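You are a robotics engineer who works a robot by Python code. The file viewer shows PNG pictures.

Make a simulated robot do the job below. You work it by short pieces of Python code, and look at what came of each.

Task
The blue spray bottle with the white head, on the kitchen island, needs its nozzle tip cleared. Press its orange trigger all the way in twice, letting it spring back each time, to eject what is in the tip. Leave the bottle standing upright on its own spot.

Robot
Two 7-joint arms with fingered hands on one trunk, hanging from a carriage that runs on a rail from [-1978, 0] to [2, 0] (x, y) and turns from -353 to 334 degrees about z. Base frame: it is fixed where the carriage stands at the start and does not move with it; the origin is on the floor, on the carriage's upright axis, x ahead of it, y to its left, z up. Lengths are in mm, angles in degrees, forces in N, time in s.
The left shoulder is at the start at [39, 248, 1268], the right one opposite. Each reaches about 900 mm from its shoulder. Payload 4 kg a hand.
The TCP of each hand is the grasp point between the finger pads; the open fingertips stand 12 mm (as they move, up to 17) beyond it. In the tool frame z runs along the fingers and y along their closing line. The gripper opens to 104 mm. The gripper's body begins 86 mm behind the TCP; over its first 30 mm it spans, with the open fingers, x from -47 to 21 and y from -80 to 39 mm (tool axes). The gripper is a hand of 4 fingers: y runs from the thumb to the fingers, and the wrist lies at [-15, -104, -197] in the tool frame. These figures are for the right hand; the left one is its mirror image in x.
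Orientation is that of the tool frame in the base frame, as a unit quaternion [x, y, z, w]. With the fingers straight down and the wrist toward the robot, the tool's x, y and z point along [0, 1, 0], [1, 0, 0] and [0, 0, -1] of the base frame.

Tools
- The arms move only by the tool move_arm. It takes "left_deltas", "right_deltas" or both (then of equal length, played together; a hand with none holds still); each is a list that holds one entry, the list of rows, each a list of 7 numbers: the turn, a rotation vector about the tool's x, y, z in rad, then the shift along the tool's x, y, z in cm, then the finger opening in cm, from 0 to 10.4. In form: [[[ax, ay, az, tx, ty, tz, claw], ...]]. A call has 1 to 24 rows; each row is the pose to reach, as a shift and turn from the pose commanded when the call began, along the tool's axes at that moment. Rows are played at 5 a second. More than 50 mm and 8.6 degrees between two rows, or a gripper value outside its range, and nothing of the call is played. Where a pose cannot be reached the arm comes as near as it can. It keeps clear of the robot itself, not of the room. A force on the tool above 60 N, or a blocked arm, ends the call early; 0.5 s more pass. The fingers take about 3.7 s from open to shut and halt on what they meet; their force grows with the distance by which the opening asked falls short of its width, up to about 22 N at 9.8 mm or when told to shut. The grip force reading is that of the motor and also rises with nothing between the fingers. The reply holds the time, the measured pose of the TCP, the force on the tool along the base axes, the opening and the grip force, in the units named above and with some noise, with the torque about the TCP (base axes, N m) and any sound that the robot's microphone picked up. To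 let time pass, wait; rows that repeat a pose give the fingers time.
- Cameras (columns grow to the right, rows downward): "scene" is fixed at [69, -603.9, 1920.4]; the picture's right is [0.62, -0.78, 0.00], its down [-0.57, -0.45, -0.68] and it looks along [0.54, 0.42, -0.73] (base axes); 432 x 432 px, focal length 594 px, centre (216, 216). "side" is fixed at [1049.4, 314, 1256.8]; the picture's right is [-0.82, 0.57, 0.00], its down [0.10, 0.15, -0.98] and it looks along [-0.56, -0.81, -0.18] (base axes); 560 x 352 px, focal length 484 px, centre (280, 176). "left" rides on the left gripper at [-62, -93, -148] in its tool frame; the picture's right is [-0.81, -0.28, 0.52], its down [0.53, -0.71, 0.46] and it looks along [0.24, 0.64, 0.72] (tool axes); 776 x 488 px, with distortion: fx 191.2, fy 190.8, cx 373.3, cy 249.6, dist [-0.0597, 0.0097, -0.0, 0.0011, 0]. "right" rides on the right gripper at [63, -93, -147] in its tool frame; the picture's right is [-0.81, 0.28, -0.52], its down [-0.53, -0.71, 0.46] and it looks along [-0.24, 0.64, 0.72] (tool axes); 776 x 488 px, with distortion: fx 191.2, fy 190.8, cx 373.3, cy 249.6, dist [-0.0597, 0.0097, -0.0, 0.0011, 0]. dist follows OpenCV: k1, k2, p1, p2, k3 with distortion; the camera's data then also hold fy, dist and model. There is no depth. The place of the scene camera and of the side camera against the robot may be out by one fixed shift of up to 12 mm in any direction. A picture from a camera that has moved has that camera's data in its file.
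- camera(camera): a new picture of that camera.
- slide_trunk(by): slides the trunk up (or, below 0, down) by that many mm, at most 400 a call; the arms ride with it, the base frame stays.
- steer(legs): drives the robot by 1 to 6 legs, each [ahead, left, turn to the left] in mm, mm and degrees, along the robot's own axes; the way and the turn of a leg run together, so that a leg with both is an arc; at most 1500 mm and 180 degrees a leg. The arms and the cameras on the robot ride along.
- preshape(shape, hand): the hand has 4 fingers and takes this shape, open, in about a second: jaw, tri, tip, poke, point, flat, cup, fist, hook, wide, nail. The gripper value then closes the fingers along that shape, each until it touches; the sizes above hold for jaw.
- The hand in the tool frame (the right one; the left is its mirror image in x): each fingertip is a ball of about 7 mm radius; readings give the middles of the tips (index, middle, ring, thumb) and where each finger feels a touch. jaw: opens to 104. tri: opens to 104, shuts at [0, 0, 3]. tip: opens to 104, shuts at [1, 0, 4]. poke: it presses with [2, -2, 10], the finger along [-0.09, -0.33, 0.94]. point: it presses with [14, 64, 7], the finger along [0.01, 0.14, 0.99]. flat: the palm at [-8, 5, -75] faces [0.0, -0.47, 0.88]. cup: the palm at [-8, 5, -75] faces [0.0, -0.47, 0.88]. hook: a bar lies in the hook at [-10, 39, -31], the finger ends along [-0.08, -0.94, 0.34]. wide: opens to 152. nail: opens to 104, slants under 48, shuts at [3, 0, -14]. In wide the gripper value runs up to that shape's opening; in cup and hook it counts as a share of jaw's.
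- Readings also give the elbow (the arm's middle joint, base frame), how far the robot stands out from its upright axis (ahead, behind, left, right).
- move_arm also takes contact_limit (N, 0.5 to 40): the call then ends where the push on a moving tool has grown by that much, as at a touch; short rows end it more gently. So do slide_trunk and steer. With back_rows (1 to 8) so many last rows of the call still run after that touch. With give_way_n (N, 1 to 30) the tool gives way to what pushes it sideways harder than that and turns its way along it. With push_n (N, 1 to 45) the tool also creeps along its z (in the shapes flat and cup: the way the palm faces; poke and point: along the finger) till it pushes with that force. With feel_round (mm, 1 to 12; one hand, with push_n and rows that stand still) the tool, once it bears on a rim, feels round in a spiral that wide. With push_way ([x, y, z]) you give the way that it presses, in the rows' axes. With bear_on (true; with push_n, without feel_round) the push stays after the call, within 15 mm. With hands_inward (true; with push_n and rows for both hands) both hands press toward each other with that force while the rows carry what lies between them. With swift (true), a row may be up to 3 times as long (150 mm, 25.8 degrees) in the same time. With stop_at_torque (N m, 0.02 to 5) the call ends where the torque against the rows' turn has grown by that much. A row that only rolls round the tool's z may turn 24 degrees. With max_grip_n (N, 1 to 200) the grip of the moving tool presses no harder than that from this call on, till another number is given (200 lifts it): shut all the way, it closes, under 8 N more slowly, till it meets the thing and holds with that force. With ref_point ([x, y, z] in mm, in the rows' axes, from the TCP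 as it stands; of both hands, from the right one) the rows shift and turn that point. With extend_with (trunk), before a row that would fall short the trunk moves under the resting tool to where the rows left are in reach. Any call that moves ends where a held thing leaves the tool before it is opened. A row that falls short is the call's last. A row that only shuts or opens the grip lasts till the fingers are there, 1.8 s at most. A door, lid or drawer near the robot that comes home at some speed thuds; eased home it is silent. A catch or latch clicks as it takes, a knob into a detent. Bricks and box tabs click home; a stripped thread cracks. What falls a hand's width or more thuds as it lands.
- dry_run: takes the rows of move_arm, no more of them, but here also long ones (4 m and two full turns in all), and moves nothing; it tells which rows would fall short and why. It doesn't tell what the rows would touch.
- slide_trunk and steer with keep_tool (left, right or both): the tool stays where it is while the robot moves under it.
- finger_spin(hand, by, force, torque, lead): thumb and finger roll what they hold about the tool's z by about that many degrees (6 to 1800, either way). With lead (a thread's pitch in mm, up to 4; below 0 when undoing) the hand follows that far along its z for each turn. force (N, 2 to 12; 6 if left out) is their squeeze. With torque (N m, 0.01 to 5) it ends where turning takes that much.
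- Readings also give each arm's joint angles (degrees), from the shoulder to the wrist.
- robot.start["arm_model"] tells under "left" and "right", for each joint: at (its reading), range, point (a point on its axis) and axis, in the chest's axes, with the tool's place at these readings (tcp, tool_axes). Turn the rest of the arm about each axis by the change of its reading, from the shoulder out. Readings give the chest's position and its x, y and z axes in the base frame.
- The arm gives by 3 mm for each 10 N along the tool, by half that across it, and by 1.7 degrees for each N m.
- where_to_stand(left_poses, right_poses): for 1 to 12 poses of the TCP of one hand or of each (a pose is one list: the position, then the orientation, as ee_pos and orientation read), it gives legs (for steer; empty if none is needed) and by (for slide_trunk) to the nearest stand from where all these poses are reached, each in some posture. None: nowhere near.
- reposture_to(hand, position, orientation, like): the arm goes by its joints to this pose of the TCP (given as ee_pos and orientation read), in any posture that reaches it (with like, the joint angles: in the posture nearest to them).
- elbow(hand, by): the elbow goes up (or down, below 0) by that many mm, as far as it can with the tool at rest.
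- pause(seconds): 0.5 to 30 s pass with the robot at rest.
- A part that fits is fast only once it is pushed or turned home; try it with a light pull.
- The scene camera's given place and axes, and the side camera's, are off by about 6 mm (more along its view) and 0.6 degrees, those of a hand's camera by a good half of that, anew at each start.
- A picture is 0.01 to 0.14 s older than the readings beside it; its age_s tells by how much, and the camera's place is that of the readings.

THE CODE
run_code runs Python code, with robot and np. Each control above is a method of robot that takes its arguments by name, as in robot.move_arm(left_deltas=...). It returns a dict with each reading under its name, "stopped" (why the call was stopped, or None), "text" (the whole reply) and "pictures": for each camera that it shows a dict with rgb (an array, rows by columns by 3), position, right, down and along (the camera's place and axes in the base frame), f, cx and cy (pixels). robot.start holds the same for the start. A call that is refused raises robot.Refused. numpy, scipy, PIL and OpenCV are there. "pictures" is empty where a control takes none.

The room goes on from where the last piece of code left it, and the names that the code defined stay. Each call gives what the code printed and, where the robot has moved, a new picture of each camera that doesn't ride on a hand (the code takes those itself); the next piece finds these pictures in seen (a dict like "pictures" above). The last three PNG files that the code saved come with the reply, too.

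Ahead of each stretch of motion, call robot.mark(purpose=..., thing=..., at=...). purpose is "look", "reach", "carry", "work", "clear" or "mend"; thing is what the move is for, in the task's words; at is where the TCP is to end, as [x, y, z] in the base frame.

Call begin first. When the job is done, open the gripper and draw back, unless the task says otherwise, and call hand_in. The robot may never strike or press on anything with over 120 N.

Request:
begin()

```text
The code runs in /workdir/runs/start0.
clock: 0.0
left_ee_pos: [513.6, -0.6, 1192.8]
left_orientation: [0.707, 0.707, 0.0, 0.0]
left_wrist_force: [0.9, 0.4, -0.6]
left_wrist_torque: [0.01, 0.0, 0.03]
left_opening: 103.9
left_grip_force: 0.0
left_shape: jaw
left_fingertips: [[-5.9, 58.0, 3.3], [10.5, 59.5, 4.6], [28.7, 59.9, 1.1], [0.2, -58.5, 1.4]]
left_joint angles: [71.9, 12.6, -52.2, 106.0, 38.3, -115.0, 62.2]
left_elbow: [352.1, 296.3, 1185.4]
right_ee_pos: [397.9, -337.9, 1161.8]
right_orientation: [0.708, 0.707, -0.001, 0.0]
right_wrist_force: [0.2, -1.0, 0.8]
right_wrist_torque: [-0.01, -0.01, 0.0]
right_opening: 103.6
right_grip_force: 0.1
right_shape: jaw
right_fingertips: [[6.0, 58.2, 3.1], [-10.9, 59.2, 4.1], [-28.5, 58.6, 0.3], [-0.1, -59.1, 1.5]]
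right_joint angles: [-2.3, 74.7, 26.5, 140.1, 71.9, -90.4, 41.6]
right_elbow: [60.5, -565.3, 1194.2]
trunk travel left (down, up): [-470.0, 293.0]
robot x, y, heading: [0.9, 2.4, 0.3]
stands out: [592.0, 94.0, 364.0, 643.0]
chest position: [-0.4, 0.9, 1268.1]
chest axes: [[1.0, 0.0, 0.0], [0.0, 1.0, 0.0], [0.0, 0.0, 1.0]]
at 0 s; pictures: scene, side
```

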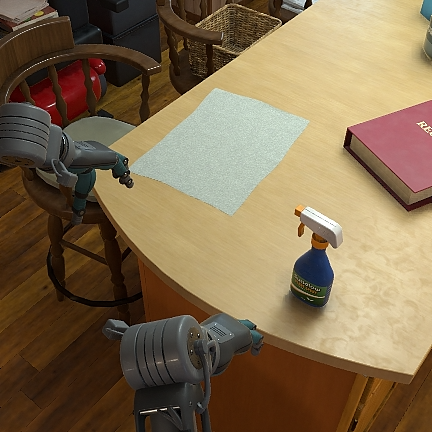

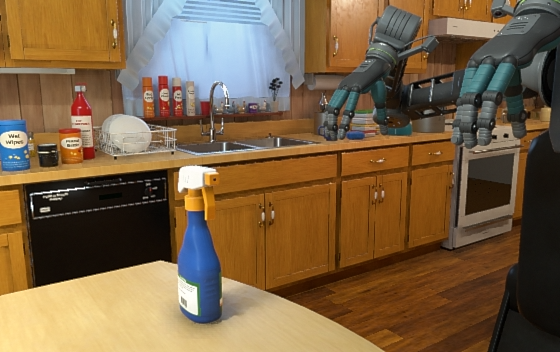

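```python
from PIL import Image
import cv2, json
S=robot.start
print(S.keys())
print(S['arm_model'])
for k,p in S['pictures'].items():
    print(k,{a:b for a,b in p.items() if a!='rgb'})
def crop(p,box,s,name):
    im=Image.fromarray(p['rgb']).crop(box); im=im.resize((im.width*s,im.height*s),Image.BICUBIC); im.save(name)
crop(S['pictures']['scene'],(270,190,370,320),8,'a.png')
crop(S['pictures']['side'],(150,150,260,340),6,'b.png')
L=robot.camera(camera='left'); R=robot.camera(camera='right')
print({a:b for a,b in R['pictures']['right'].items() if a!='rgb'})
Image.fromarray(np.vstack([L['pictures']['left']['rgb'],R['pictures']['right']['rgb']])).save('c.png')
```

```text
dict_keys(['stopped', 'text', 'clock', 'left_ee_pos', 'left_orientation', 'left_wrist_force', 'left_wrist_torque', 'left_opening', 'left_grip_force', 'left_shape', 'left_fingertips', 'left_joint angles', 'left_elbow', 'right_ee_pos', 'right_orientation', 'right_wrist_force', 'right_wrist_torque', 'right_opening', 'right_grip_force', 'right_shape', 'right_fingertips', 'right_joint angles', 'right_elbow', 'trunk travel left (down, up)', 'robot x, y, heading', 'stands out', 'chest position', 'chest axes', 'pictures', 'arm_model'])
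{'left': {'at': [71.95, 12.56, -52.25, 106.01, 38.33, -115.01, 62.2], 'range': [[-66.0, 170.0], [-23.0, 147.0], [-147.0, 147.0], [2.0, 144.0], [-164.0, 164.0], [-115.0, 115.0], [-172.0, 172.0]], 'point': [[40.0, 176.5, 0.0], [40.0, 248.3, 0.0], [130.3, 269.4, -29.4], [352.0, 295.1, -81.9], [391.8, 204.8, -19.7], [411.7, 13.1, 121.7], [444.8, 13.1, 77.8]], 'axis': [[0.0, -1.0, 0.0], [0.3099, 0.0, 0.9508], [-0.928, -0.2174, 0.3025], [-0.1184, -0.5976, -0.793], [-0.0834, 0.8018, -0.5918], [-0.7065, -0.4664, -0.5323], [-0.6016, -0.0003, 0.7988]], 'slides': [False, False, False, False, False, False, False], 'tcp': [516.1, -1.8, -75.6], 'tool_axes': [[-0.0002, 1.0, 0.0003], [1.0, 0.0002, -0.0003], [-0.0003, 0.0003, -1.0]]}, 'right': {'at': [-2.32, 74.68, 26.53, 140.1, 71.94, -90.38, 41.61], 'range': [[-66.0, 170.0], [-23.0, 147.0], [-147.0, 147.0], [2.0, 144.0], [-164.0, 164.0], [-115.0, 115.0], [-172.0, 172.0]], 'point': [[40.0, -176.5, 0.0], [40.0, -248.3, 0.0], [39.0, -342.1, -25.7], [64.6, -564.8, -73.5], [152.5, -512.0, -18.2], [294.3, -353.2, 90.7], [327.4, -353.2, 46.7]], 'axis': [[0.0, -1.0, 0.0], [-0.9992, 0.0, 0.0405], [-0.0107, -0.9645, -0.264], [-0.4114, -0.2364, 0.8803], [0.5929, 0.6642, 0.4554], [0.5307, -0.7476, 0.3994], [0.6018, 0.0005, -0.7986]], 'slides': [False, False, False, False, False, False, False], 'tcp': [398.7, -338.1, -106.6], 'tool_axes': [[-0.0004, 1.0, 0.0003], [1.0, 0.0004, 0.0], [0.0, 0.0003, -1.0]]}}
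scene {'position': array([  69. , -603.9, 1920.4]), 'right': array([ 0.6205, -0.7842,  0.    ]), 'down': array([-0.5719, -0.4525, -0.6843]), 'along': array([ 0.5366,  0.4246, -0.7292]), 'f': 593.5, 'cx': 216.0, 'cy': 216.0, 'age_s': 0.066}
right {'position': array([ 304.7, -274.8, 1309.2]), 'right': array([ 0.2755, -0.8102,  0.5173]), 'down': array([-0.7133, -0.5329, -0.455 ]), 'along': array([ 0.6444, -0.2437, -0.7248]), 'f': 191.2, 'cx': 373.3, 'cy': 249.6, 'fy': 190.8, 'dist': array([-0.0597,  0.0097, -0.    ,  0.0011,  0.    ]), 'model': 'radial', 'age_s': 0.023}
left {'position': array([ 421.6,  -64.1, 1340.2]), 'right': array([-0.275 , -0.8102, -0.5176]), 'down': array([-0.7132,  0.5329, -0.4554]), 'along': array([ 0.6448,  0.2439, -0.7244]), 'f': 191.2, 'cx': 373.3, 'cy': 249.6, 'fy': 190.8, 'dist': array([-0.0597,  0.0097, -0.    ,  0.0011,  0.    ]), 'model': 'radial', 'age_s': 0.052}
side {'position': array([1049.4,  314. , 1256.8]), 'right': array([-0.8189,  0.5739,  0.    ]), 'down': array([ 0.1036,  0.1479, -0.9836]), 'along': array([-0.5645, -0.8055, -0.1806]), 'f': 483.6, 'cx': 280.0, 'cy': 176.0, 'age_s': 0.072}
{'position': array([ 304.7, -274.8, 1309.2]), 'right': array([ 0.2755, -0.8102,  0.5173]), 'down': array([-0.7133, -0.5329, -0.455 ]), 'along': array([ 0.6444, -0.2437, -0.7248]), 'f': 191.2, 'cx': 373.3, 'cy': 249.6, 'fy': 190.8, 'dist': array([-0.0597,  0.0097, -0.    ,  0.0011,  0.    ]), 'model': 'radial', 'age_s': 0.023}
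at 0 s; pictures: a.png, b.png, c.png
```

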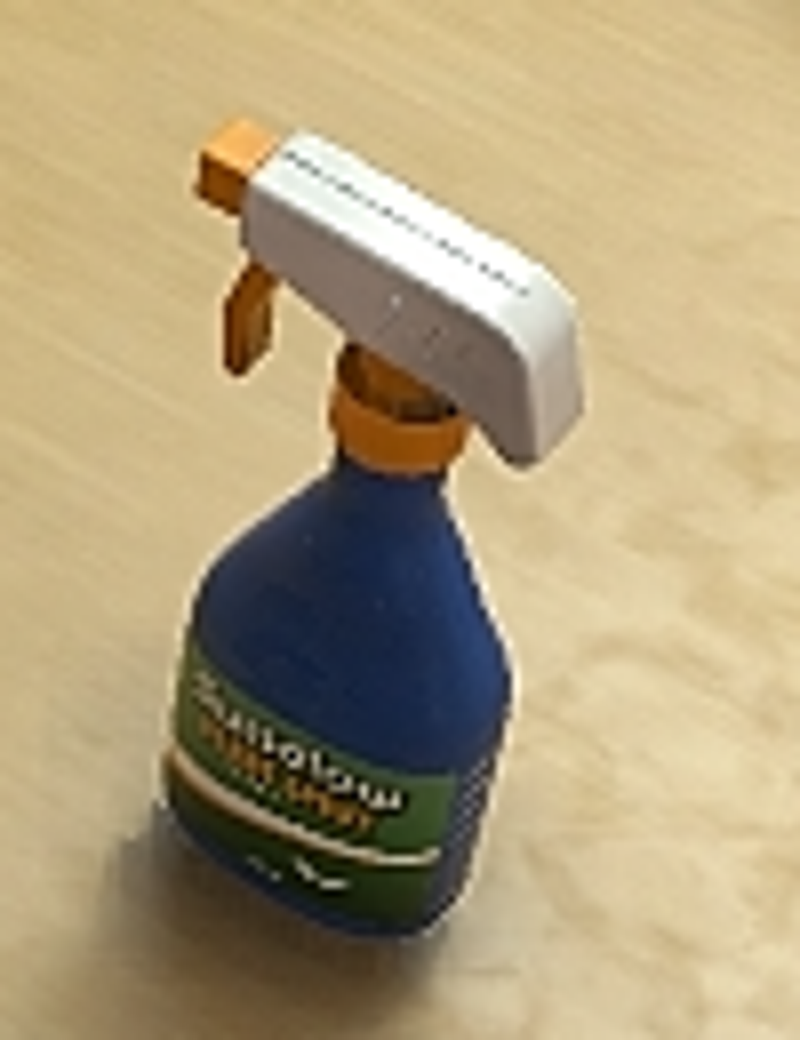

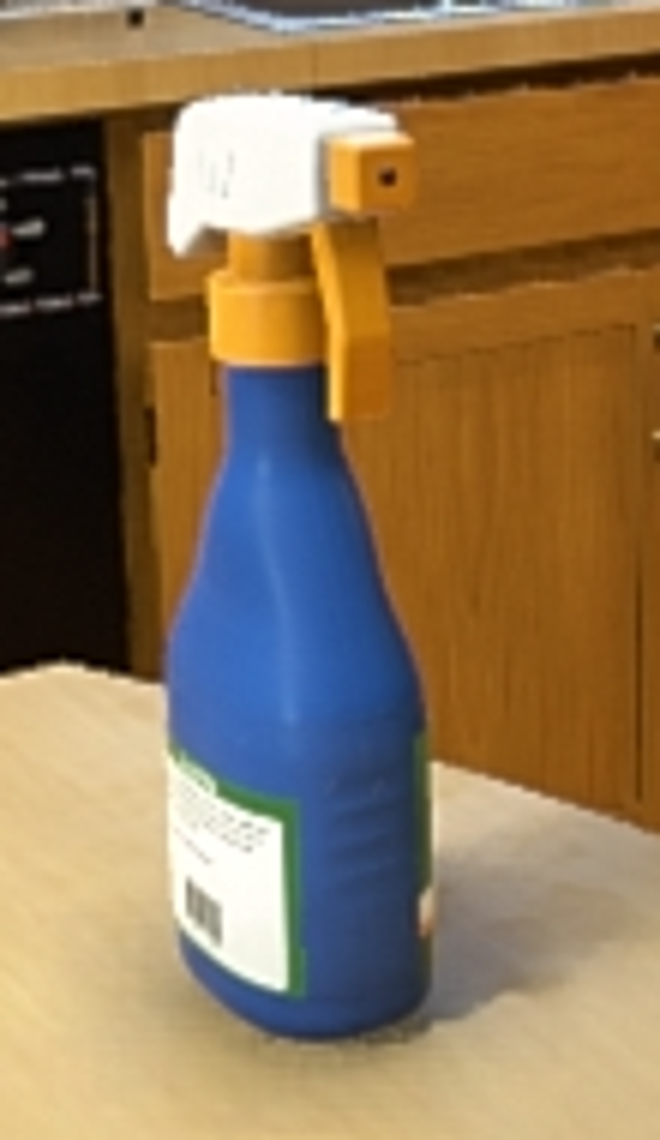

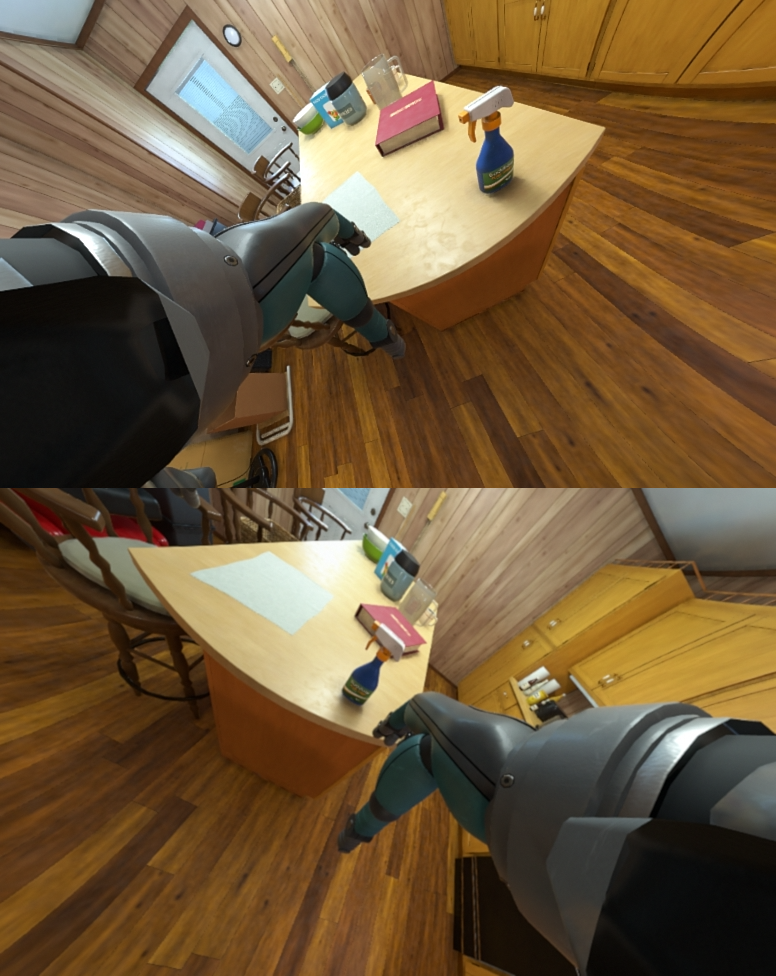

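```python
from scipy.spatial.transform import Rotation as Rot
P=dict(S['pictures']); P['left']=L['pictures']['left']; P['right']=R['pictures']['right']
def ray(p,u,v):
    if 'dist' in p:
        K=np.array([[p['f'],0,p['cx']],[0,p['fy'],p['cy']],[0,0,1]])
        x,y=cv2.undistortPointsIter(np.array([[[u,v]]],float),K,np.array(p['dist']),None,None,(3,100,1e-9))[0,0]
    else: x,y=(u-p['cx'])/p['f'],(v-p['cy'])/p['f']
    d=p['right']*x+p['down']*y+p['along']; return np.array(p['position']),d/np.linalg.norm(d)
def proj(p,X):
    X=np.atleast_2d(np.array(X,float))-p['position']
    c=np.stack([X@p['right'],X@p['down'],X@p['along']],1)
    if 'dist' in p:
        K=np.array([[p['f'],0,p['cx']],[0,p['fy'],p['cy']],[0,0,1]])
        return cv2.projectPoints(c,np.zeros(3),np.zeros(3),K,np.array(p['dist']))[0][:,0]
    return c[:,:2]/c[:,2:]*p['f']+[p['cx'],p['cy']]
def tri(obs):
    A=np.zeros((3,3));b=np.zeros(3);rs=[ray(p,u,v) for p,u,v in obs]
    for o,d in rs:
        M=np.eye(3)-np.outer(d,d);A+=M;b+=M@o
    X=np.linalg.solve(A,b)
    return X.round(1),[round(np.linalg.norm(np.cross(X-o,d)),1) for o,d in rs]
sc=lambda u,v:(P['scene'],270+u/8,190+v/8)
sd=lambda u,v:(P['side'],150+u/6,150+v/6)
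print('nozzle',tri([sc(220,158),sd(388,176)]))
print('nozzle top -x corner',tri([sc(200,153),sd(414,140)]))
print('nozzle top +x corner',tri([sc(243,117),sd(362,143)]))
print('trig tip -x',tri([sc(228,370),sd(390,413)]))
print('collar bottom',tri([sc(398,425),sd(272,358)]))
print('tail +x',tri([sc(585,410),sd(172,252)]))
print('base',tri([sc(320,840),sd(305,985)]))
crop(P['left'],(440,70,540,210),8,'a.png')
crop(P['right'],(325,115,425,235),8,'b.png')
```

```text
nozzle (array([ 754.9, -254.5, 1134.7]), [np.float64(2.4), np.float64(2.4)])
nozzle top -x corner (array([ 748. , -253.6, 1142. ]), [np.float64(3.1), np.float64(3.1)])
nozzle top +x corner (array([ 761.4, -255. , 1143. ]), [np.float64(1.9), np.float64(1.9)])
trig tip -x (array([ 748.7, -268.1, 1076.1]), [np.float64(2.6), np.float64(2.6)])
collar bottom (array([ 756.9, -310.6, 1080.8]), [np.float64(4.0), np.float64(4.0)])
tail +x (array([ 767.4, -348.4, 1102.3]), [np.float64(2.0), np.float64(2.0)])
base (array([ 754.2, -311.6,  918.2]), [np.float64(2.6), np.float64(2.6)])
at 0 s; pictures: a.png, b.png
```

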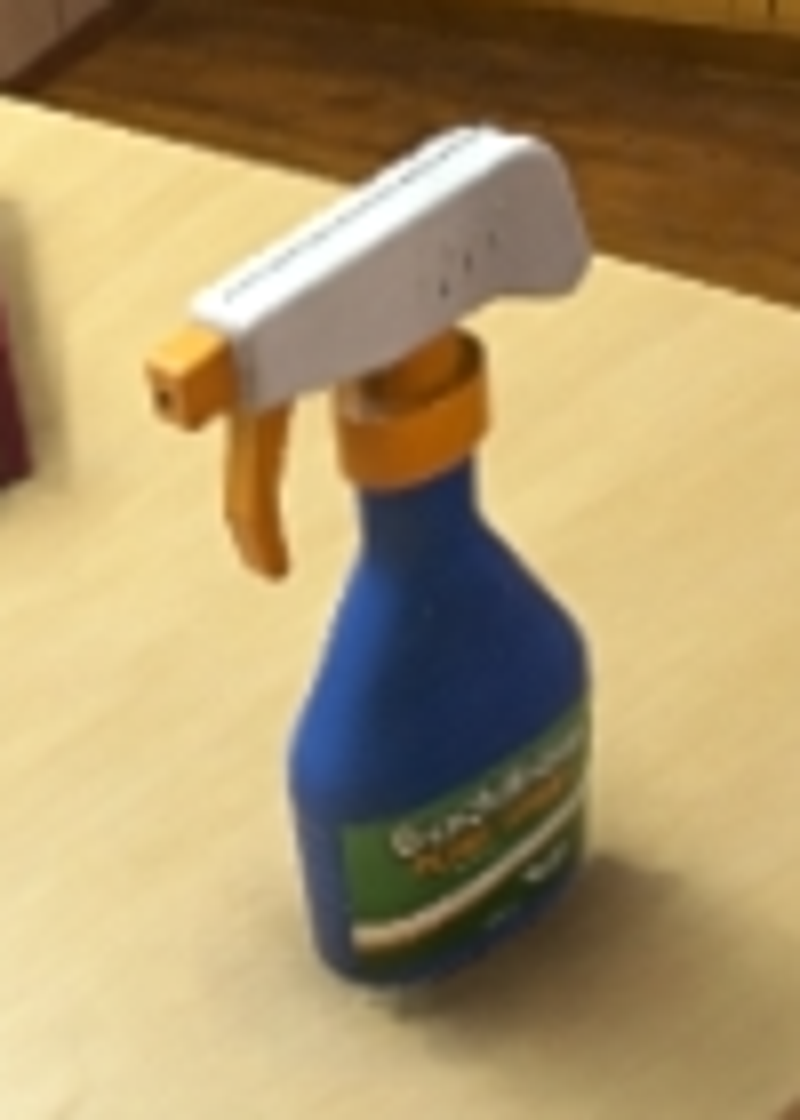

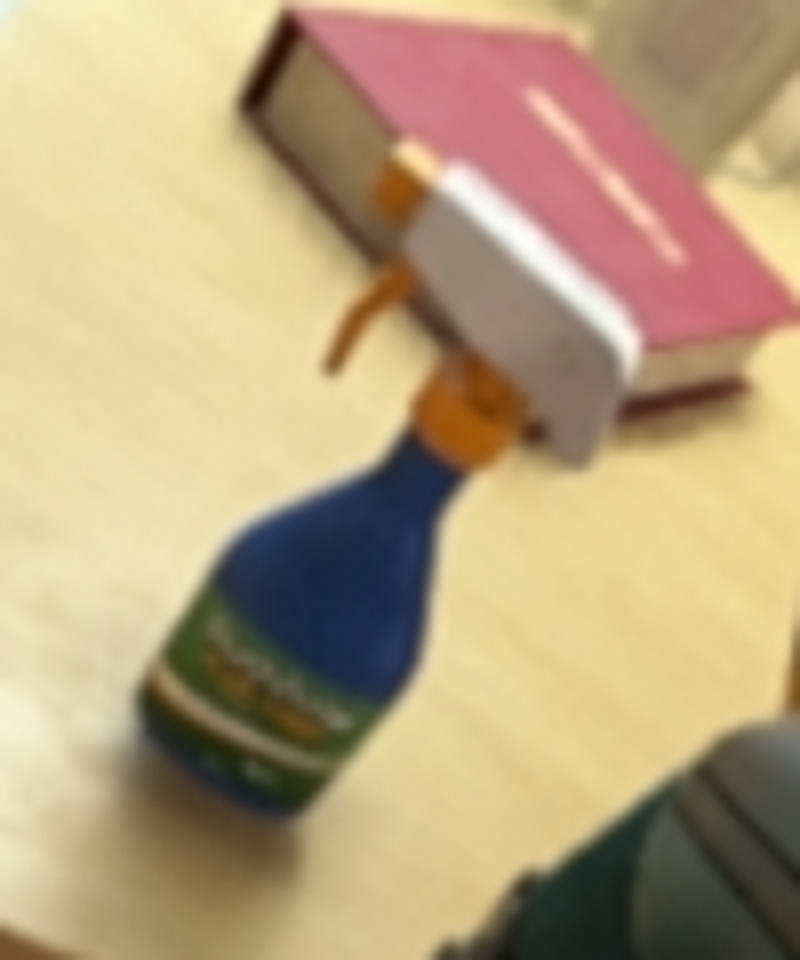

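```python
lf=lambda u,v:(P['left'],440+u/8,70+v/8)
rt=lambda u,v:(P['right'],325+u/8,115+v/8)
print('nozzle',tri([sc(220,158),sd(388,176),lf(163,398),rt(385,175)]))
print('nozzle top -x corner',tri([sc(200,153),sd(414,140),lf(180,378)]))
print('trig tip -x',tri([sc(230,372),sd(388,413),lf(277,578),rt(328,375)]))
print('collar top',tri([sc(400,380),sd(270,277),lf(412,372),rt(478,390)]))
print('tail -x',tri([sc(525,466),lf(578,290),rt(583,465)]))
def onplane(o,X0,n):
    p,u,v=o; a,d=ray(p,u,v); n=np.array(n,float); return (a+d*((np.array(X0)-a)@n)/(d@n)).round(1)
for nm,o,x in [('trig top',lf(258,415),749),('trig knee',lf(250,510),749),('trig tip f',lf(272,578),749),('trig tip b',lf(288,572),749),('trig top b',lf(292,405),749),
  ('R trig top',rt(398,268),749),('R knee',rt(345,322),749),('R tip',rt(325,373),749),
  ('S top',sc(250,265),749),('S knee',sc(224,305),749),('S tip',sc(226,368),749),
  ('head front top',lf(240,335),743),('head front bot',lf(255,410),743),('head b1',lf(385,368),743),('head b2',lf(500,297),743),('tail1',lf(570,295),743),('tail2',lf(592,260),743),('top rear',lf(545,145),743),
  ('R head front bot',rt(403,245),743),('R tail',rt(585,465),743),('R top rear',rt(628,372),743),
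  ('neck f',lf(362,520),755),('neck r',lf(476,490),755),('collar f',lf(340,450),755),('collar r',lf(492,400),755),
  ('neck low f',lf(362,548),755),('neck low r',lf(480,515),755),('sh f',lf(290,760),755),('sh r',lf(588,645),755)]:
    print(nm,onplane(o,[x,0,0],[1,0,0]))
for nm,o,y in [('knee +x',sd(345,340),-266),('knee -x',sd(390,338),-266),('tip +x',sd(343,420),-268),('top +x',sd(328,225),-275),('top -x',sd(378,220),-275),('col +x top',sd(208,278),-310),('col +x bot',sd(211,355),-310),('neck +x',sd(222,400),-310),('neck low +x',sd(224,450),-310),('neck low -x',sd(342,440),-310)]:
    print(nm,onplane(o,[0,y,0],[0,1,0]))
```

```text
nozzle (array([ 760.9, -243.4, 1126.1]), [np.float64(6.1), np.float64(12.0), np.float64(7.5), np.float64(8.0)])
nozzle top -x corner (array([ 753.8, -243.8, 1136.2]), [np.float64(6.0), np.float64(9.3), np.float64(9.0)])
trig tip -x (array([ 753.5, -259.2, 1069.1]), [np.float64(5.5), np.float64(10.9), np.float64(8.3), np.float64(6.7)])
collar top (array([ 760.1, -300.8, 1092.3]), [np.float64(6.0), np.float64(13.2), np.float64(6.5), np.float64(7.6)])
tail -x (array([ 760.8, -337.8, 1083.3]), [np.float64(2.7), np.float64(1.4), np.float64(2.7)])
trig top [ 749.  -249.6 1114.4]
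trig knee [ 749.  -244.  1094.1]
trig tip f [ 749.  -246.4 1073.6]
trig tip b [ 749.  -250.5 1072.3]
trig top b [ 749.  -257.6 1111.3]
R trig top [ 749.  -258.7 1104.1]
R knee [ 749.  -254.2 1081. ]
R tip [ 749.  -257.2 1063.9]
S top [ 749.  -267.1 1110.1]
S knee [ 749.  -262.  1092.8]
S tip [ 749.  -265.  1072.5]
head front top [ 743.  -245.3 1137.6]
head front bot [ 743.  -245.7 1120.1]
head b1 [ 743.  -276.  1109.2]
head b2 [ 743.  -303.6 1107. ]
tail1 [ 743.  -320.1 1096.5]
tail2 [ 743.  -325.4 1100.9]
top rear [ 743.  -315.  1131.8]
R head front bot [ 743.  -256.7 1113. ]
R tail [ 743.  -335.4 1095.4]
R top rear [ 743.  -327.9 1125.2]
neck f [ 755.  -274.2 1067.6]
neck r [ 755.  -304.  1054.8]
collar f [ 755.  -270.9 1088.9]
collar r [ 755.  -309.4 1075.2]
neck low f [ 755.  -273.3 1060.3]
neck low r [ 755.  -304.7 1047.3]
sh f [ 755.  -246.2 1012.8]
sh r [ 755.  -334.2  985.4]
knee +x [ 763.3 -266.  1097.1]
knee -x [ 751.9 -266.  1095.9]
tip +x [ 763.4 -268.  1077.9]
top +x [ 762.3 -275.  1122. ]
top -x [ 749.6 -275.  1121.7]
col +x top [ 776.7 -310.  1105. ]
col +x bot [ 776.7 -310.  1086.3]
neck +x [ 774.3 -310.  1074.9]
neck low +x [ 774.2 -310.  1062.6]
neck low -x [ 743.1 -310.  1059.9]
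at 0 s; pictures: none, as the robot has not moved
```

```python
from PIL import ImageDraw
def tips(r,h):
    Rm=Rot.from_quat(r[h+'_orientation']).as_matrix()
    return np.array(r[h+'_ee_pos'])+np.array(r[h+'_fingertips'])@Rm.T
def over(p,box,s,pts=(),rad=None,lines=()):
    im=Image.fromarray(p['rgb']).crop(box); im=im.resize((im.width*s,im.height*s),Image.BICUBIC); d=ImageDraw.Draw(im)
    for X in pts:
        u,v=(proj(p,X)[0]-box[:2])*s
        r=3 if rad is None else rad*p['f']/((np.array(X)-p['position'])@p['along'])*s
        d.ellipse([u-r,v-r,u+r,v+r],outline=(255,0,0))
    for ln in lines:
        q=(proj(p,ln)-box[:2])*s; d.line([tuple(a) for a in q],fill=(255,0,255))
    return im
T=np.vstack([tips(S,'left'),tips(S,'right')])
over(P['side'],(300,60,540,170),5,T,7).save('a.png')
a=over(P['scene'],(50,140,150,240),6,T,7);b=over(P['scene'],(190,290,290,390),6,T,7)
Image.fromarray(np.hstack([a,b])).save('b.png')
a=over(P['left'],(300,200,430,370),5,T[:4],7);b=over(P['right'],(320,200,450,370),5,T[4:],7)
Image.fromarray(np.hstack([a,b])).save('c.png')
```

```text
at 0 s; pictures: a.png, b.png, c.png
```

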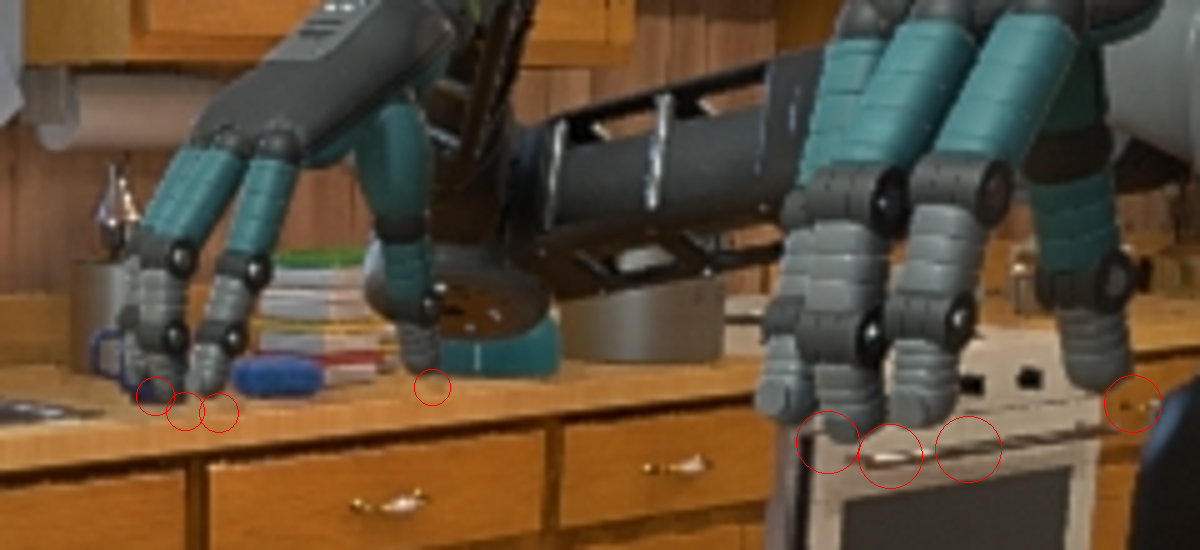

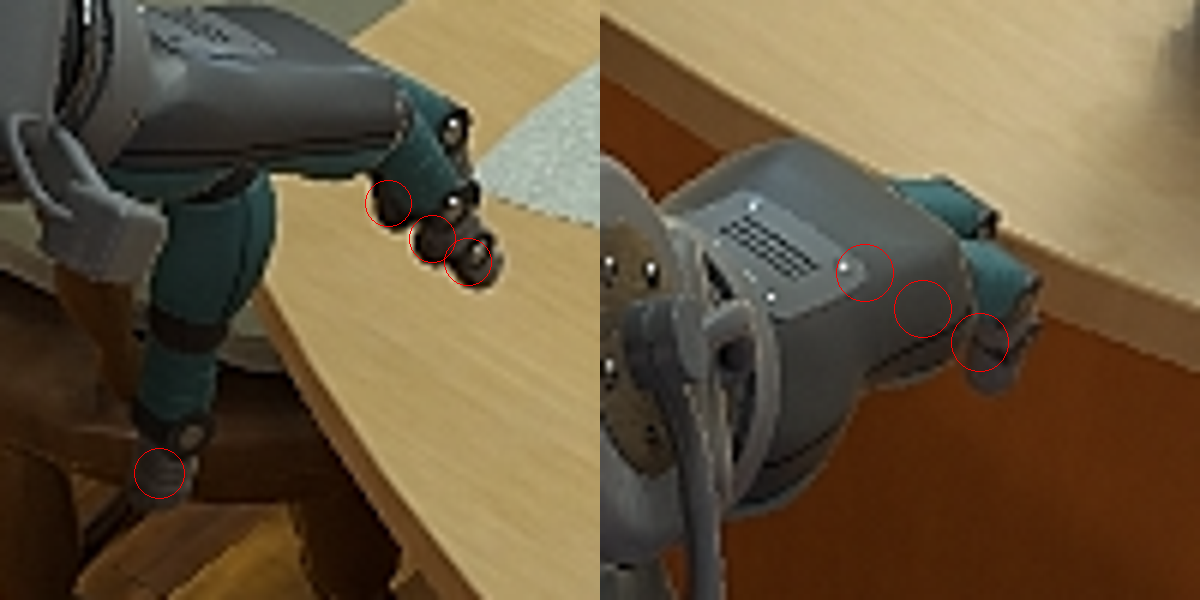

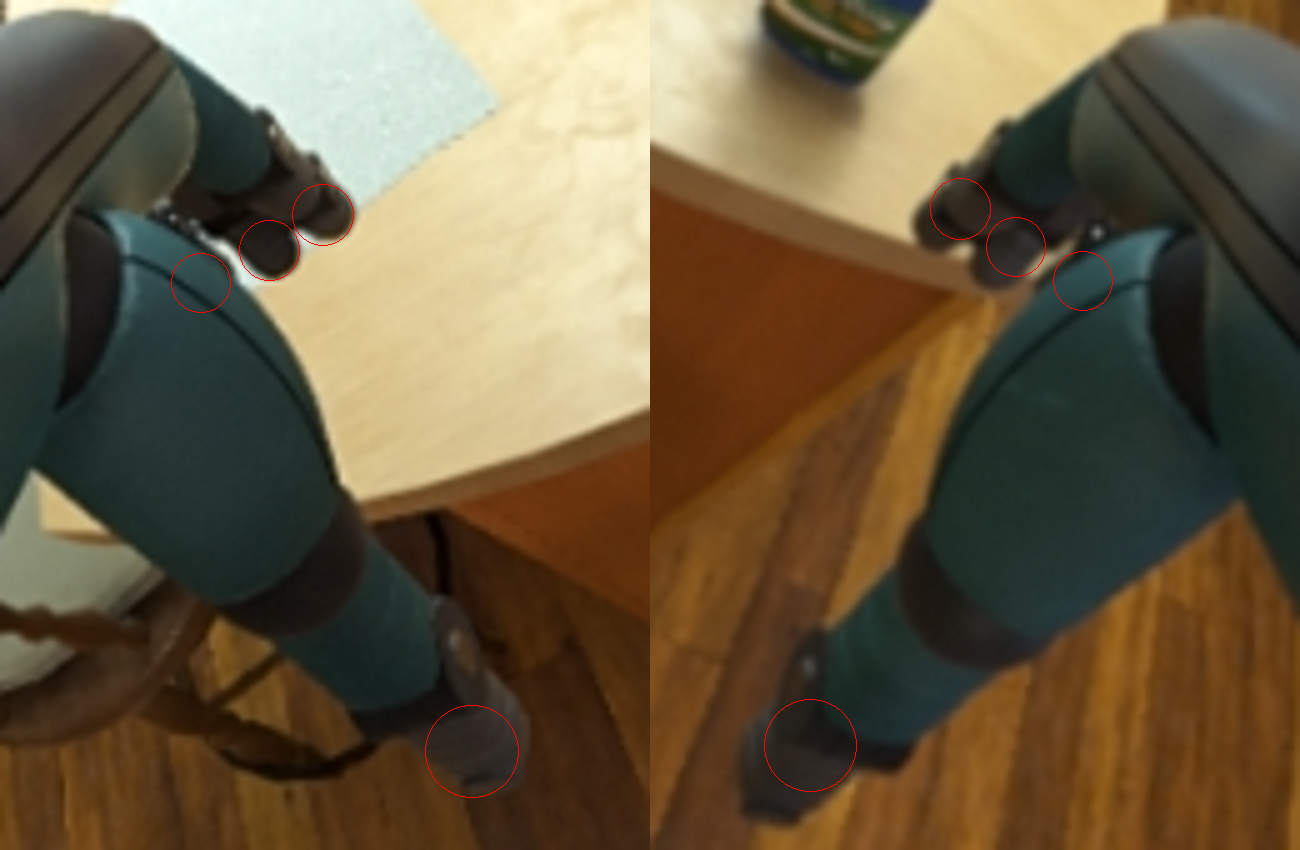

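```python
over(P['scene'],(0,0,432,432),3).save('a.png')
over(P['left'],(280,40,620,340),4).save('b.png')
over(P['right'],(110,20,460,320),4).save('c.png')
```

```text
at 0 s; pictures: a.png, b.png, c.png
```

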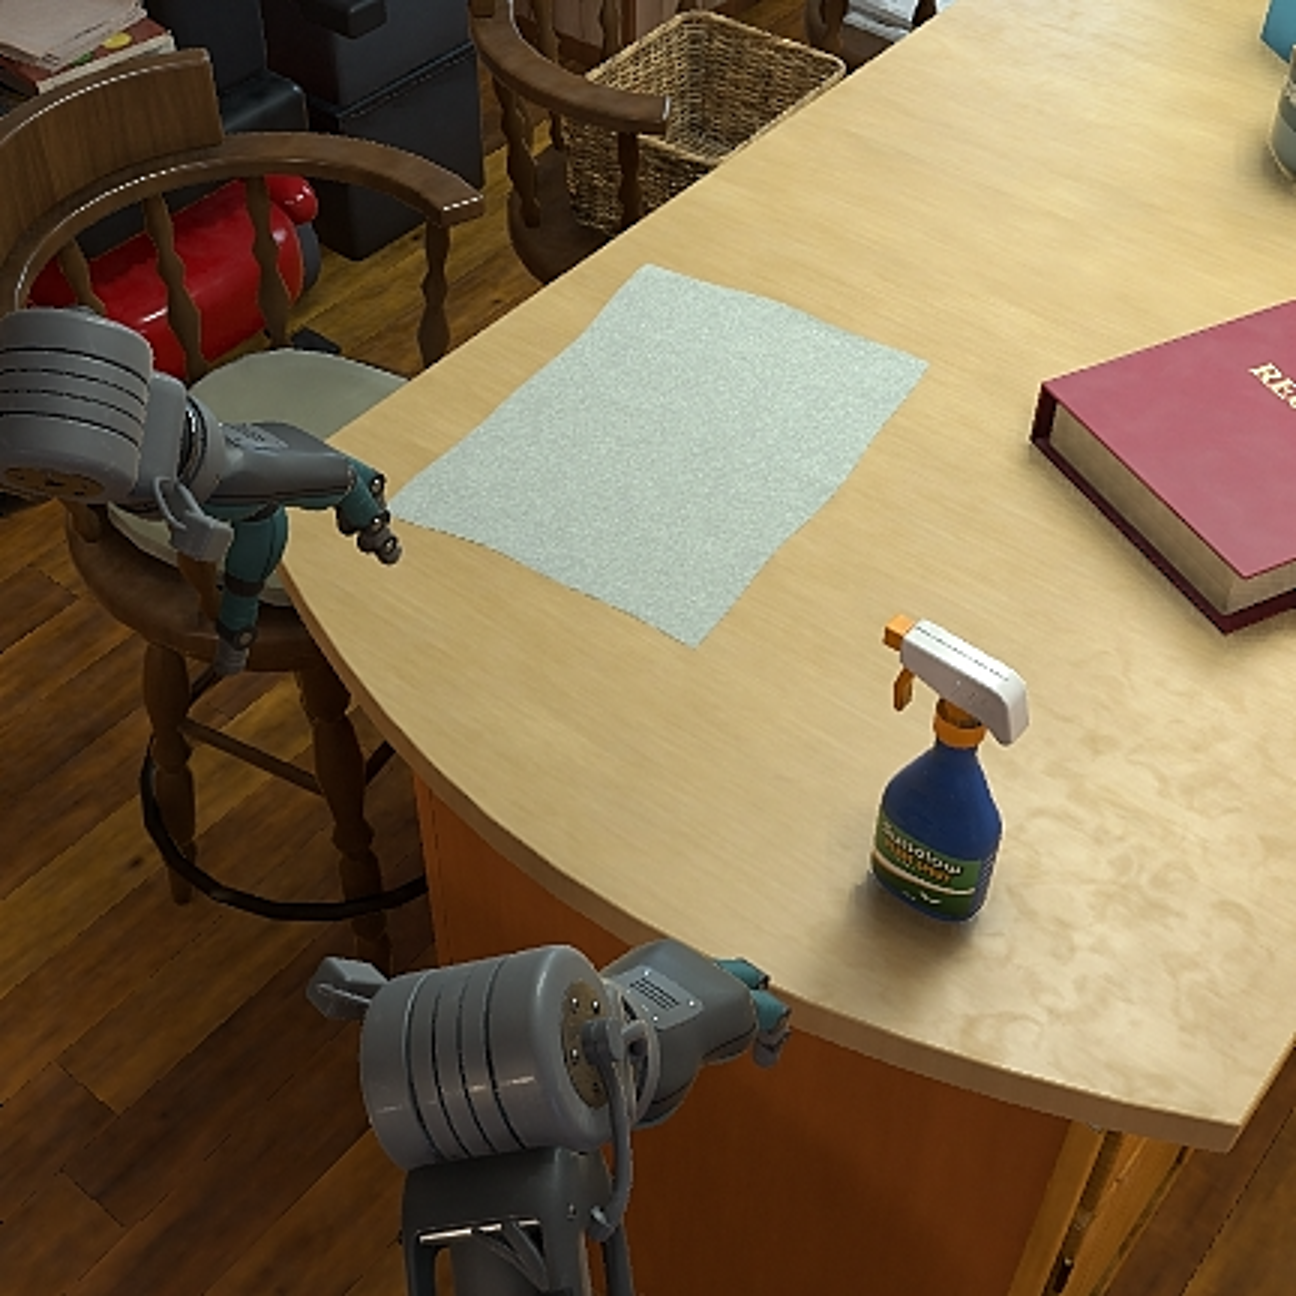

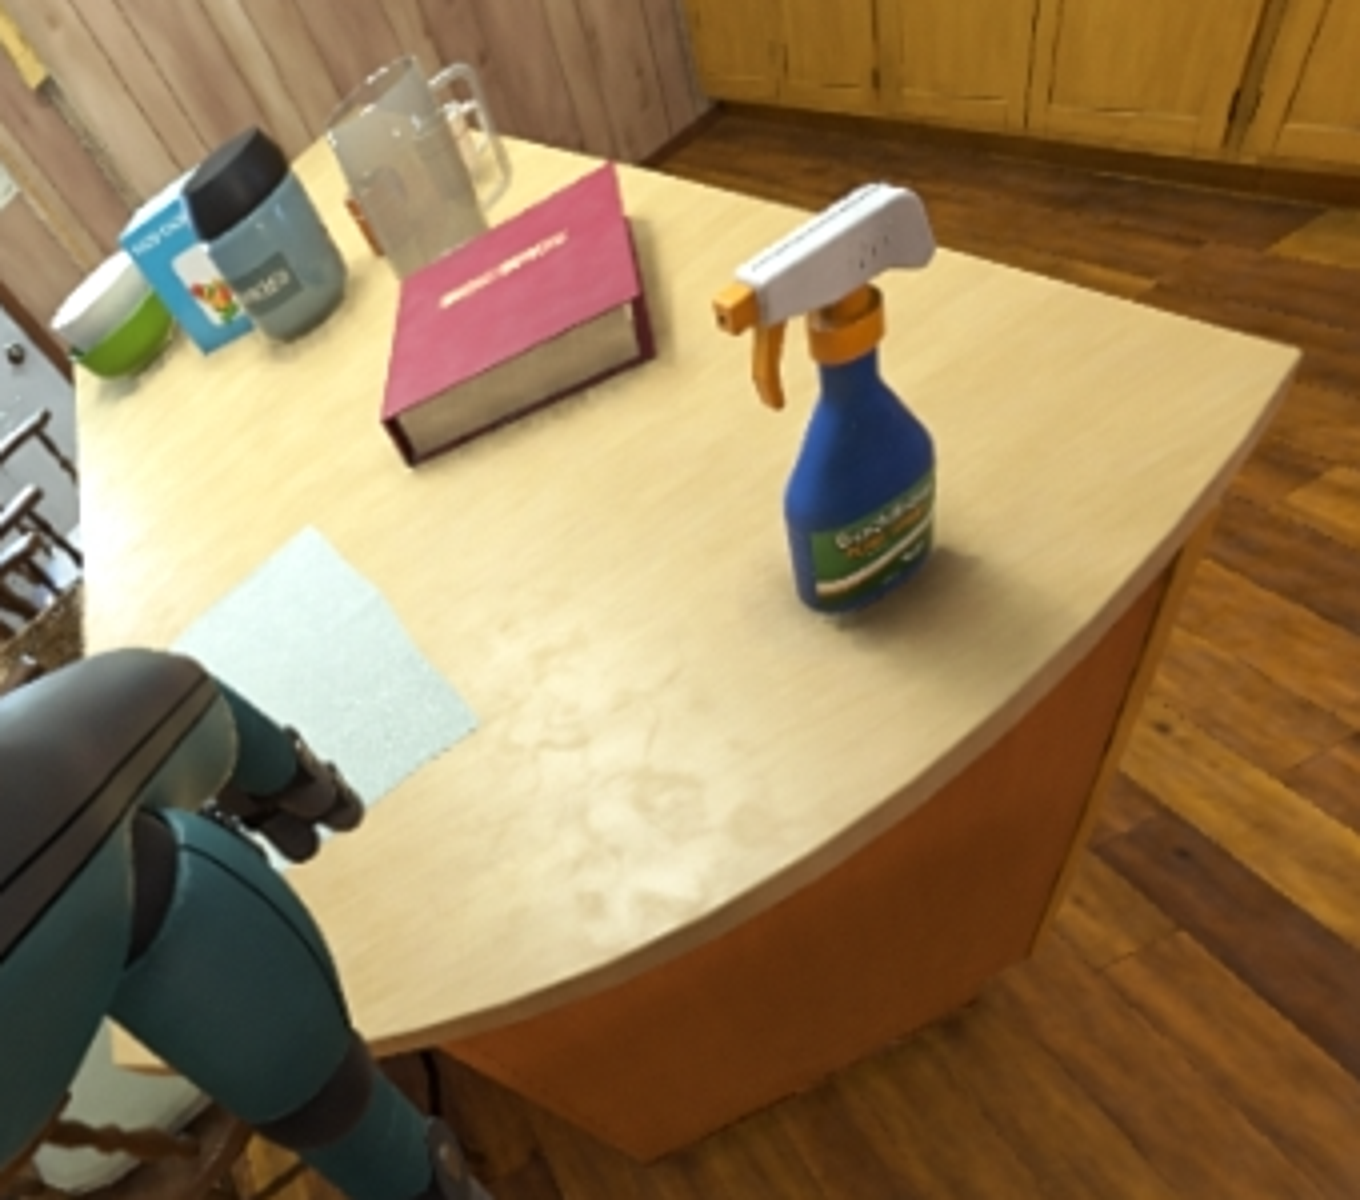

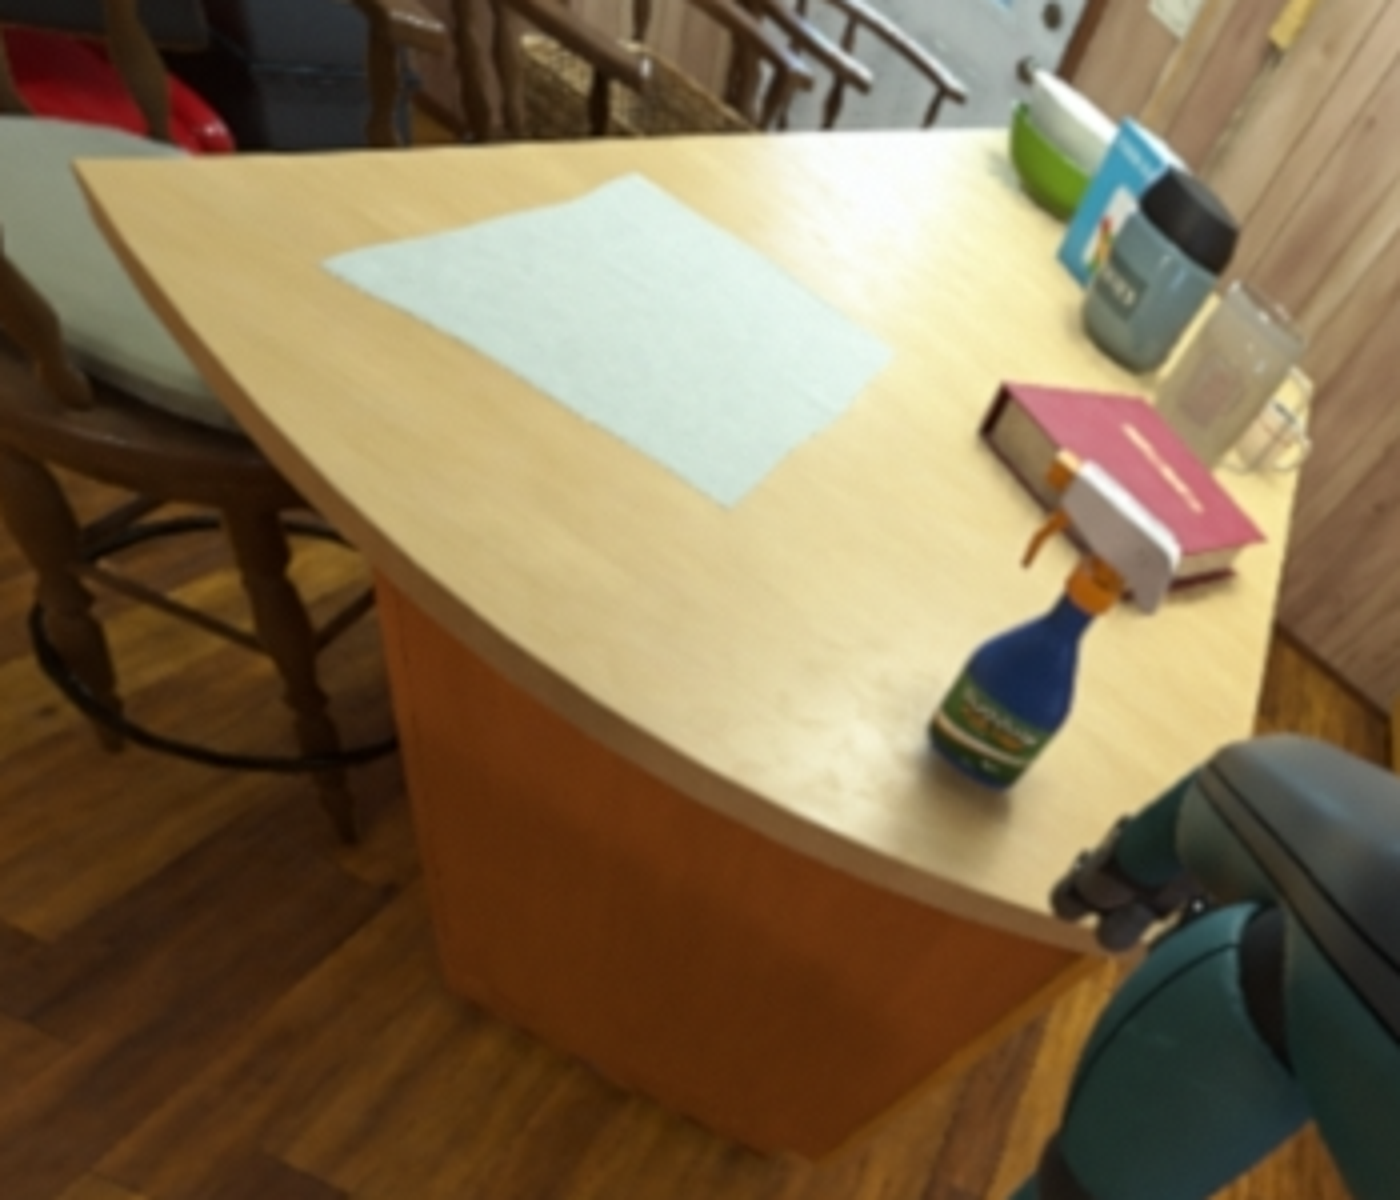

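```python
from scipy.optimize import least_squares
for k in P: P[k]['cam']=k
s3=lambda u,v:(P['scene'],u/3,v/3)
l4=lambda u,v:(P['left'],280+u/4,40+v/4)
r4=lambda u,v:(P['right'],110+u/4,20+v/4)
free={
'p1':[s3(694,647),l4(478,724),r4(730,508)],
'p2':[s3(928,363),l4(311,526),r4(893,352)],
'p3':[s3(648,264),r4(635,173)],
'p4':[s3(384,512),r4(321,264)],
'tc':[s3(1241,1127),l4(1300,350),(P['side'],161,260.5)],
'b1':[s3(1043,383),l4(382,420),r4(1003,383)],
'b2':[s3(1031,439),l4(411,467),r4(980,434)],
'b3':[s3(1243,579),l4(640,294)],
'b4':[s3(1225,635),l4(655,356)],
'b5':[l4(612,163),r4(1266,540)],
'knob':[l4(15,354),r4(1027,69)],
'cab':[l4(648,1163),r4(447,988)],
'noz':[sc(220,158),sd(388,176),lf(163,398),rt(385,172)],
'nozc':[sc(200,153),sd(414,140),lf(180,378)],
'nozd':[sc(243,117),sd(362,143),lf(146,358)],
'tip':[sc(230,372),sd(388,413),lf(277,578),rt(328,375)],
'col':[sc(400,380),sd(270,277),lf(412,372),rt(478,390)],
'tail':[sc(525,466),lf(578,290),rt(583,465)],
}
TL,TR=tips(S,'left'),tips(S,'right')
d5=lambda u,v:(P['side'],300+u/5,60+v/5)
known=[(TL[0],d5(786,396)),(TL[1],d5(848,412)),(TL[2],d5(918,400)),(TL[3],d5(1095,362)),
(TR[0],d5(205,379)),(TR[1],d5(166,385)),(TR[3],d5(420,355)),
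(TL[0],(P['scene'],50+474/6,140+264/6)),(TL[1],(P['scene'],50+434/6,140+240/6)),(TL[2],(P['scene'],50+392/6,140+206/6)),(TL[3],(P['scene'],50+160/6,140+482/6)),
(TL[0],(P['left'],300+326/5,200+213/5)),(TL[1],(P['left'],300+270/5,200+249/5)),(TL[3],(P['left'],300+482/5,200+748/5)),
(TR[0],(P['right'],320+(942-650)/5,200+221/5)),(TR[1],(P['right'],320+(1000-650)/5,200+259/5)),(TR[3],(P['right'],320+(788-650)/5,200+778/5))]
cams=['scene','side','left','right']
def corr(p,c):
    B=np.stack([p['right'],p['down'],p['along']],1)
    q=dict(p); q['position']=p['position']+B@c[:3]
    B2=B@Rot.from_rotvec(np.radians(c[3:6])).as_matrix()
    q['right'],q['down'],q['along']=B2.T; return q
def BA(free,known):
    names=list(free); X0=np.array([tri(free[n])[0] for n in names])
    def res(x):
        C=dict(zip(cams,x[:24].reshape(4,6))); X=x[24:].reshape(-1,3); r=[]
        for n,Xi in zip(names,X):
            for p,u,v in free[n]: r+=list((proj(corr(p,C[p['cam']]),Xi)[0]-[u,v])/0.5)
        for Xi,(p,u,v) in known: r+=list((proj(corr(p,C[p['cam']]),Xi)[0]-[u,v])/1.3)
        for k in cams: r+=list(C[k]/([8,8,10,.5,.5,.5] if k in cams[:2] else [2.5,2.5,3.5,.35,.35,.35]))
        return np.array(r)
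    o=least_squares(res,np.r_[np.zeros(24),X0.ravel()],loss='soft_l1')
    return dict(zip(cams,o.x[:24].reshape(4,6))),dict(zip(names,o.x[24:].reshape(-1,3))),o
C,X,o=BA(free,known)
np.set_printoptions(precision=2,suppress=True,linewidth=160)
print(C);[print(k,v) for k,v in X.items()];print(o.fun)
```

```text
{'scene': array([-4.61, -1.98, 19.38,  0.1 ,  0.06, -0.47]), 'side': array([  7.15,   9.6 , -11.47,  -0.21,  -0.2 ,  -0.09]), 'left': array([-2.57, -0.59, -3.86,  0.01,  0.59, -0.05]), 'right': array([ 3.66, -1.52,  1.13,  0.55, -0.14,  0.17])}
p1 [835.75 -39.07 915.11]
p2 [1241.11    9.09  919.27]
p3 [1200.8   300.73  920.54]
p4 [791.41 247.92 920.4 ]
tc [ 727.62 -545.81  911.42]
b1 [1208.74 -116.55  979.03]
b2 [1206.44 -117.66  920.28]
b3 [1099.39 -350.2   978.29]
b4 [1102.45 -350.46  916.36]
b5 [1353.99 -467.42  981.23]
knob [3232.05  569.02  937.25]
cab [693.63 137.22  23.82]
noz [ 761.34 -240.61 1126.  ]
nozc [ 754.06 -240.55 1133.36]
nozd [ 767.39 -241.11 1134.22]
tip [ 755.2  -256.01 1067.76]
col [ 761.46 -299.19 1092.04]
tail [ 750.94 -333.57 1095.32]
[ 0.66 -0.59  1.35  0.22 -1.46 -0.17 -0.08  0.34 -1.01  0.16  0.76  0.07 -0.92 -0.26  1.04  0.38  0.47  0.01 -0.38  0.01 -0.29  0.01  0.19  0.12 -0.41 -0.1
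  0.11  0.3  -0.25  0.12  0.14 -0.29  0.3   0.42 -0.16 -0.31 -0.73 -0.46 -0.    0.07 -0.09 -0.05  0.04 -0.46  0.66  0.4  -0.01 -0.03 -0.04  0.02  0.    0.
  0.   -0.   -0.01  0.15  0.11 -0.06 -0.92 -0.17 -0.32  0.4   0.87  0.01  0.43 -0.72  0.46 -0.08  0.55  0.44 -0.24 -0.47 -1.6   0.36 -0.49  0.07  0.02 -0.49
  0.17  0.25 -0.61 -0.7   0.34  0.94 -1.   -0.4   3.96 -0.96  2.54  0.14 -0.45  0.72  1.98  0.5  -0.11  0.16 -0.46 -2.83 -2.06  1.03  0.26 -0.07 -0.12 -0.54
  0.64  0.06 -0.34 -0.03 -0.14  0.17  0.83 -0.92 -0.44  0.32 -0.29  0.4   0.21  0.41 -0.09  0.15 -0.55 -0.14 -0.1   0.77  0.29  0.63 -1.05 -0.88  0.77  0.54
  0.56  0.5   0.18 -1.21 -0.58 -0.25  1.94  0.21  0.12 -0.93  0.89  1.2  -1.15 -0.42 -0.4  -0.17 -1.03 -0.24 -1.1   0.03  1.68 -0.16  1.46 -0.61  0.32  1.57
 -0.4   0.49]
at 0 s; pictures: none, as the robot has not moved
```

```python
cc=lambda o:(corr(o[0],C[o[0]['cam']]),o[1],o[2])
for nm,o in [('seam f',sc(283,153)),('seam r',sc(528,294)),('Lseam f',lf(222,300)),('Lseam r',lf(478,142))]:
    print(nm,onplane(cc(o),[0,0,1138],[0,0,1]))
print(tri([cc(sc(283,153)),cc(lf(222,300))]),tri([cc(sc(528,294)),cc(lf(478,142))]))
xt,xh=755,750
for nm,o,x in [('trig top',lf(258,415),xt),('trig knee',lf(250,510),xt),('trig tip f',lf(272,578),xt),('trig tip b',lf(288,572),xt),('trig top b',lf(292,405),xt),
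  ('R trig top',rt(398,262),xt),('R knee',rt(345,318),xt),('R tip',rt(325,373),xt),
  ('S top',sc(250,265),xt),('S knee',sc(224,305),xt),('S tip',sc(226,368),xt),
  ('head front top',lf(240,335),xh),('head front bot',lf(255,410),xh),('head b1',lf(385,368),xh),('head b2',lf(500,297),xh),('tail1',lf(570,295),xh),('tail2',lf(592,260),xh),('top rear',lf(545,145),xh),
  ('S tail',sc(525,466),xh),('S tail2',sc(535,440),xh),('S rear top',sc(527,350),xh),('S rear top2',sc(490,305),xh),
  ('R head front bot',rt(403,245),xh),('R tail',rt(585,465),xh),('R top rear',rt(628,372),xh),
  ('neck f',lf(362,520),761),('neck r',lf(476,490),761)]:
    print(nm,onplane(cc(o),[x,0,0],[1,0,0]))
for nm,o,y in [('knee +x',sd(345,340),-252),('knee -x',sd(390,338),-252),('tip +x',sd(343,420),-255),('top +x',sd(328,225),-258),('top -x',sd(378,220),-258),('tail',sd(172,252),-334),('top',sd(190,100),-318)]:
    print(nm,onplane(cc(o),[0,y,0],[0,1,0]))
print(tri([cc(sc(585,410)),cc(sd(172,252))]))
```

```text
seam f [ 761.5 -256.9 1138. ]
seam r [ 759.  -322.1 1138. ]
Lseam f [ 761.5 -257.2 1138. ]
Lseam r [ 753.  -312.6 1138. ]
(array([ 761.3, -257. , 1138.2]), [np.float64(0.0), np.float64(0.0)]) (array([ 763.8, -320.2, 1131.9]), [np.float64(0.5), np.float64(0.5)])
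trig top [ 755.  -257.3 1112.2]
trig knee [ 755.  -251.7 1091.2]
trig tip f [ 755.  -254.4 1070.1]
trig tip b [ 755.  -258.7 1068.8]
trig top b [ 755.  -265.6 1109. ]
R trig top [ 755.  -257.1 1109.8]
R knee [ 755.  -252.7 1086.3]
R tip [ 755.  -256.3 1068.2]
S top [ 755.  -256.5 1105.9]
S knee [ 755.  -251.6 1088.8]
S tip [ 755.  -254.7 1068.8]
head front top [ 750.  -253.3 1135.4]
head front bot [ 750.  -253.9 1117.2]
head b1 [ 750.  -285.3 1106.1]
head b2 [ 750. -314. 1104.]
tail1 [ 750.  -331.2 1093.2]
tail2 [ 750.  -336.7 1097.8]
top rear [ 750.  -325.5 1129.7]
S tail [ 750.  -334.  1096.7]
S tail2 [ 750.  -334.9 1106.3]
S rear top [ 750.  -328.3 1131.8]
S rear top2 [ 750.  -317.7 1139.1]
R head front bot [ 750.  -256.  1116.8]
R tail [ 750.  -335.1 1098.8]
R top rear [ 750.  -327.7 1128.7]
neck f [ 761.  -283.1 1064.1]
neck r [ 761. -314. 1051.]
knee +x [ 767.1 -252.  1087.2]
knee -x [ 755.8 -252.  1086. ]
tip +x [ 766.7 -255.  1067.7]
top +x [ 767.7 -258.  1112.9]
top -x [ 755.1 -258.  1112.5]
tail [ 773.6 -334.  1093.5]
top [ 774.2 -318.  1133.9]
(array([ 774.2, -334.8, 1093.9]), [np.float64(1.0), np.float64(1.0)])
at 0 s; pictures: none, as the robot has not moved
```

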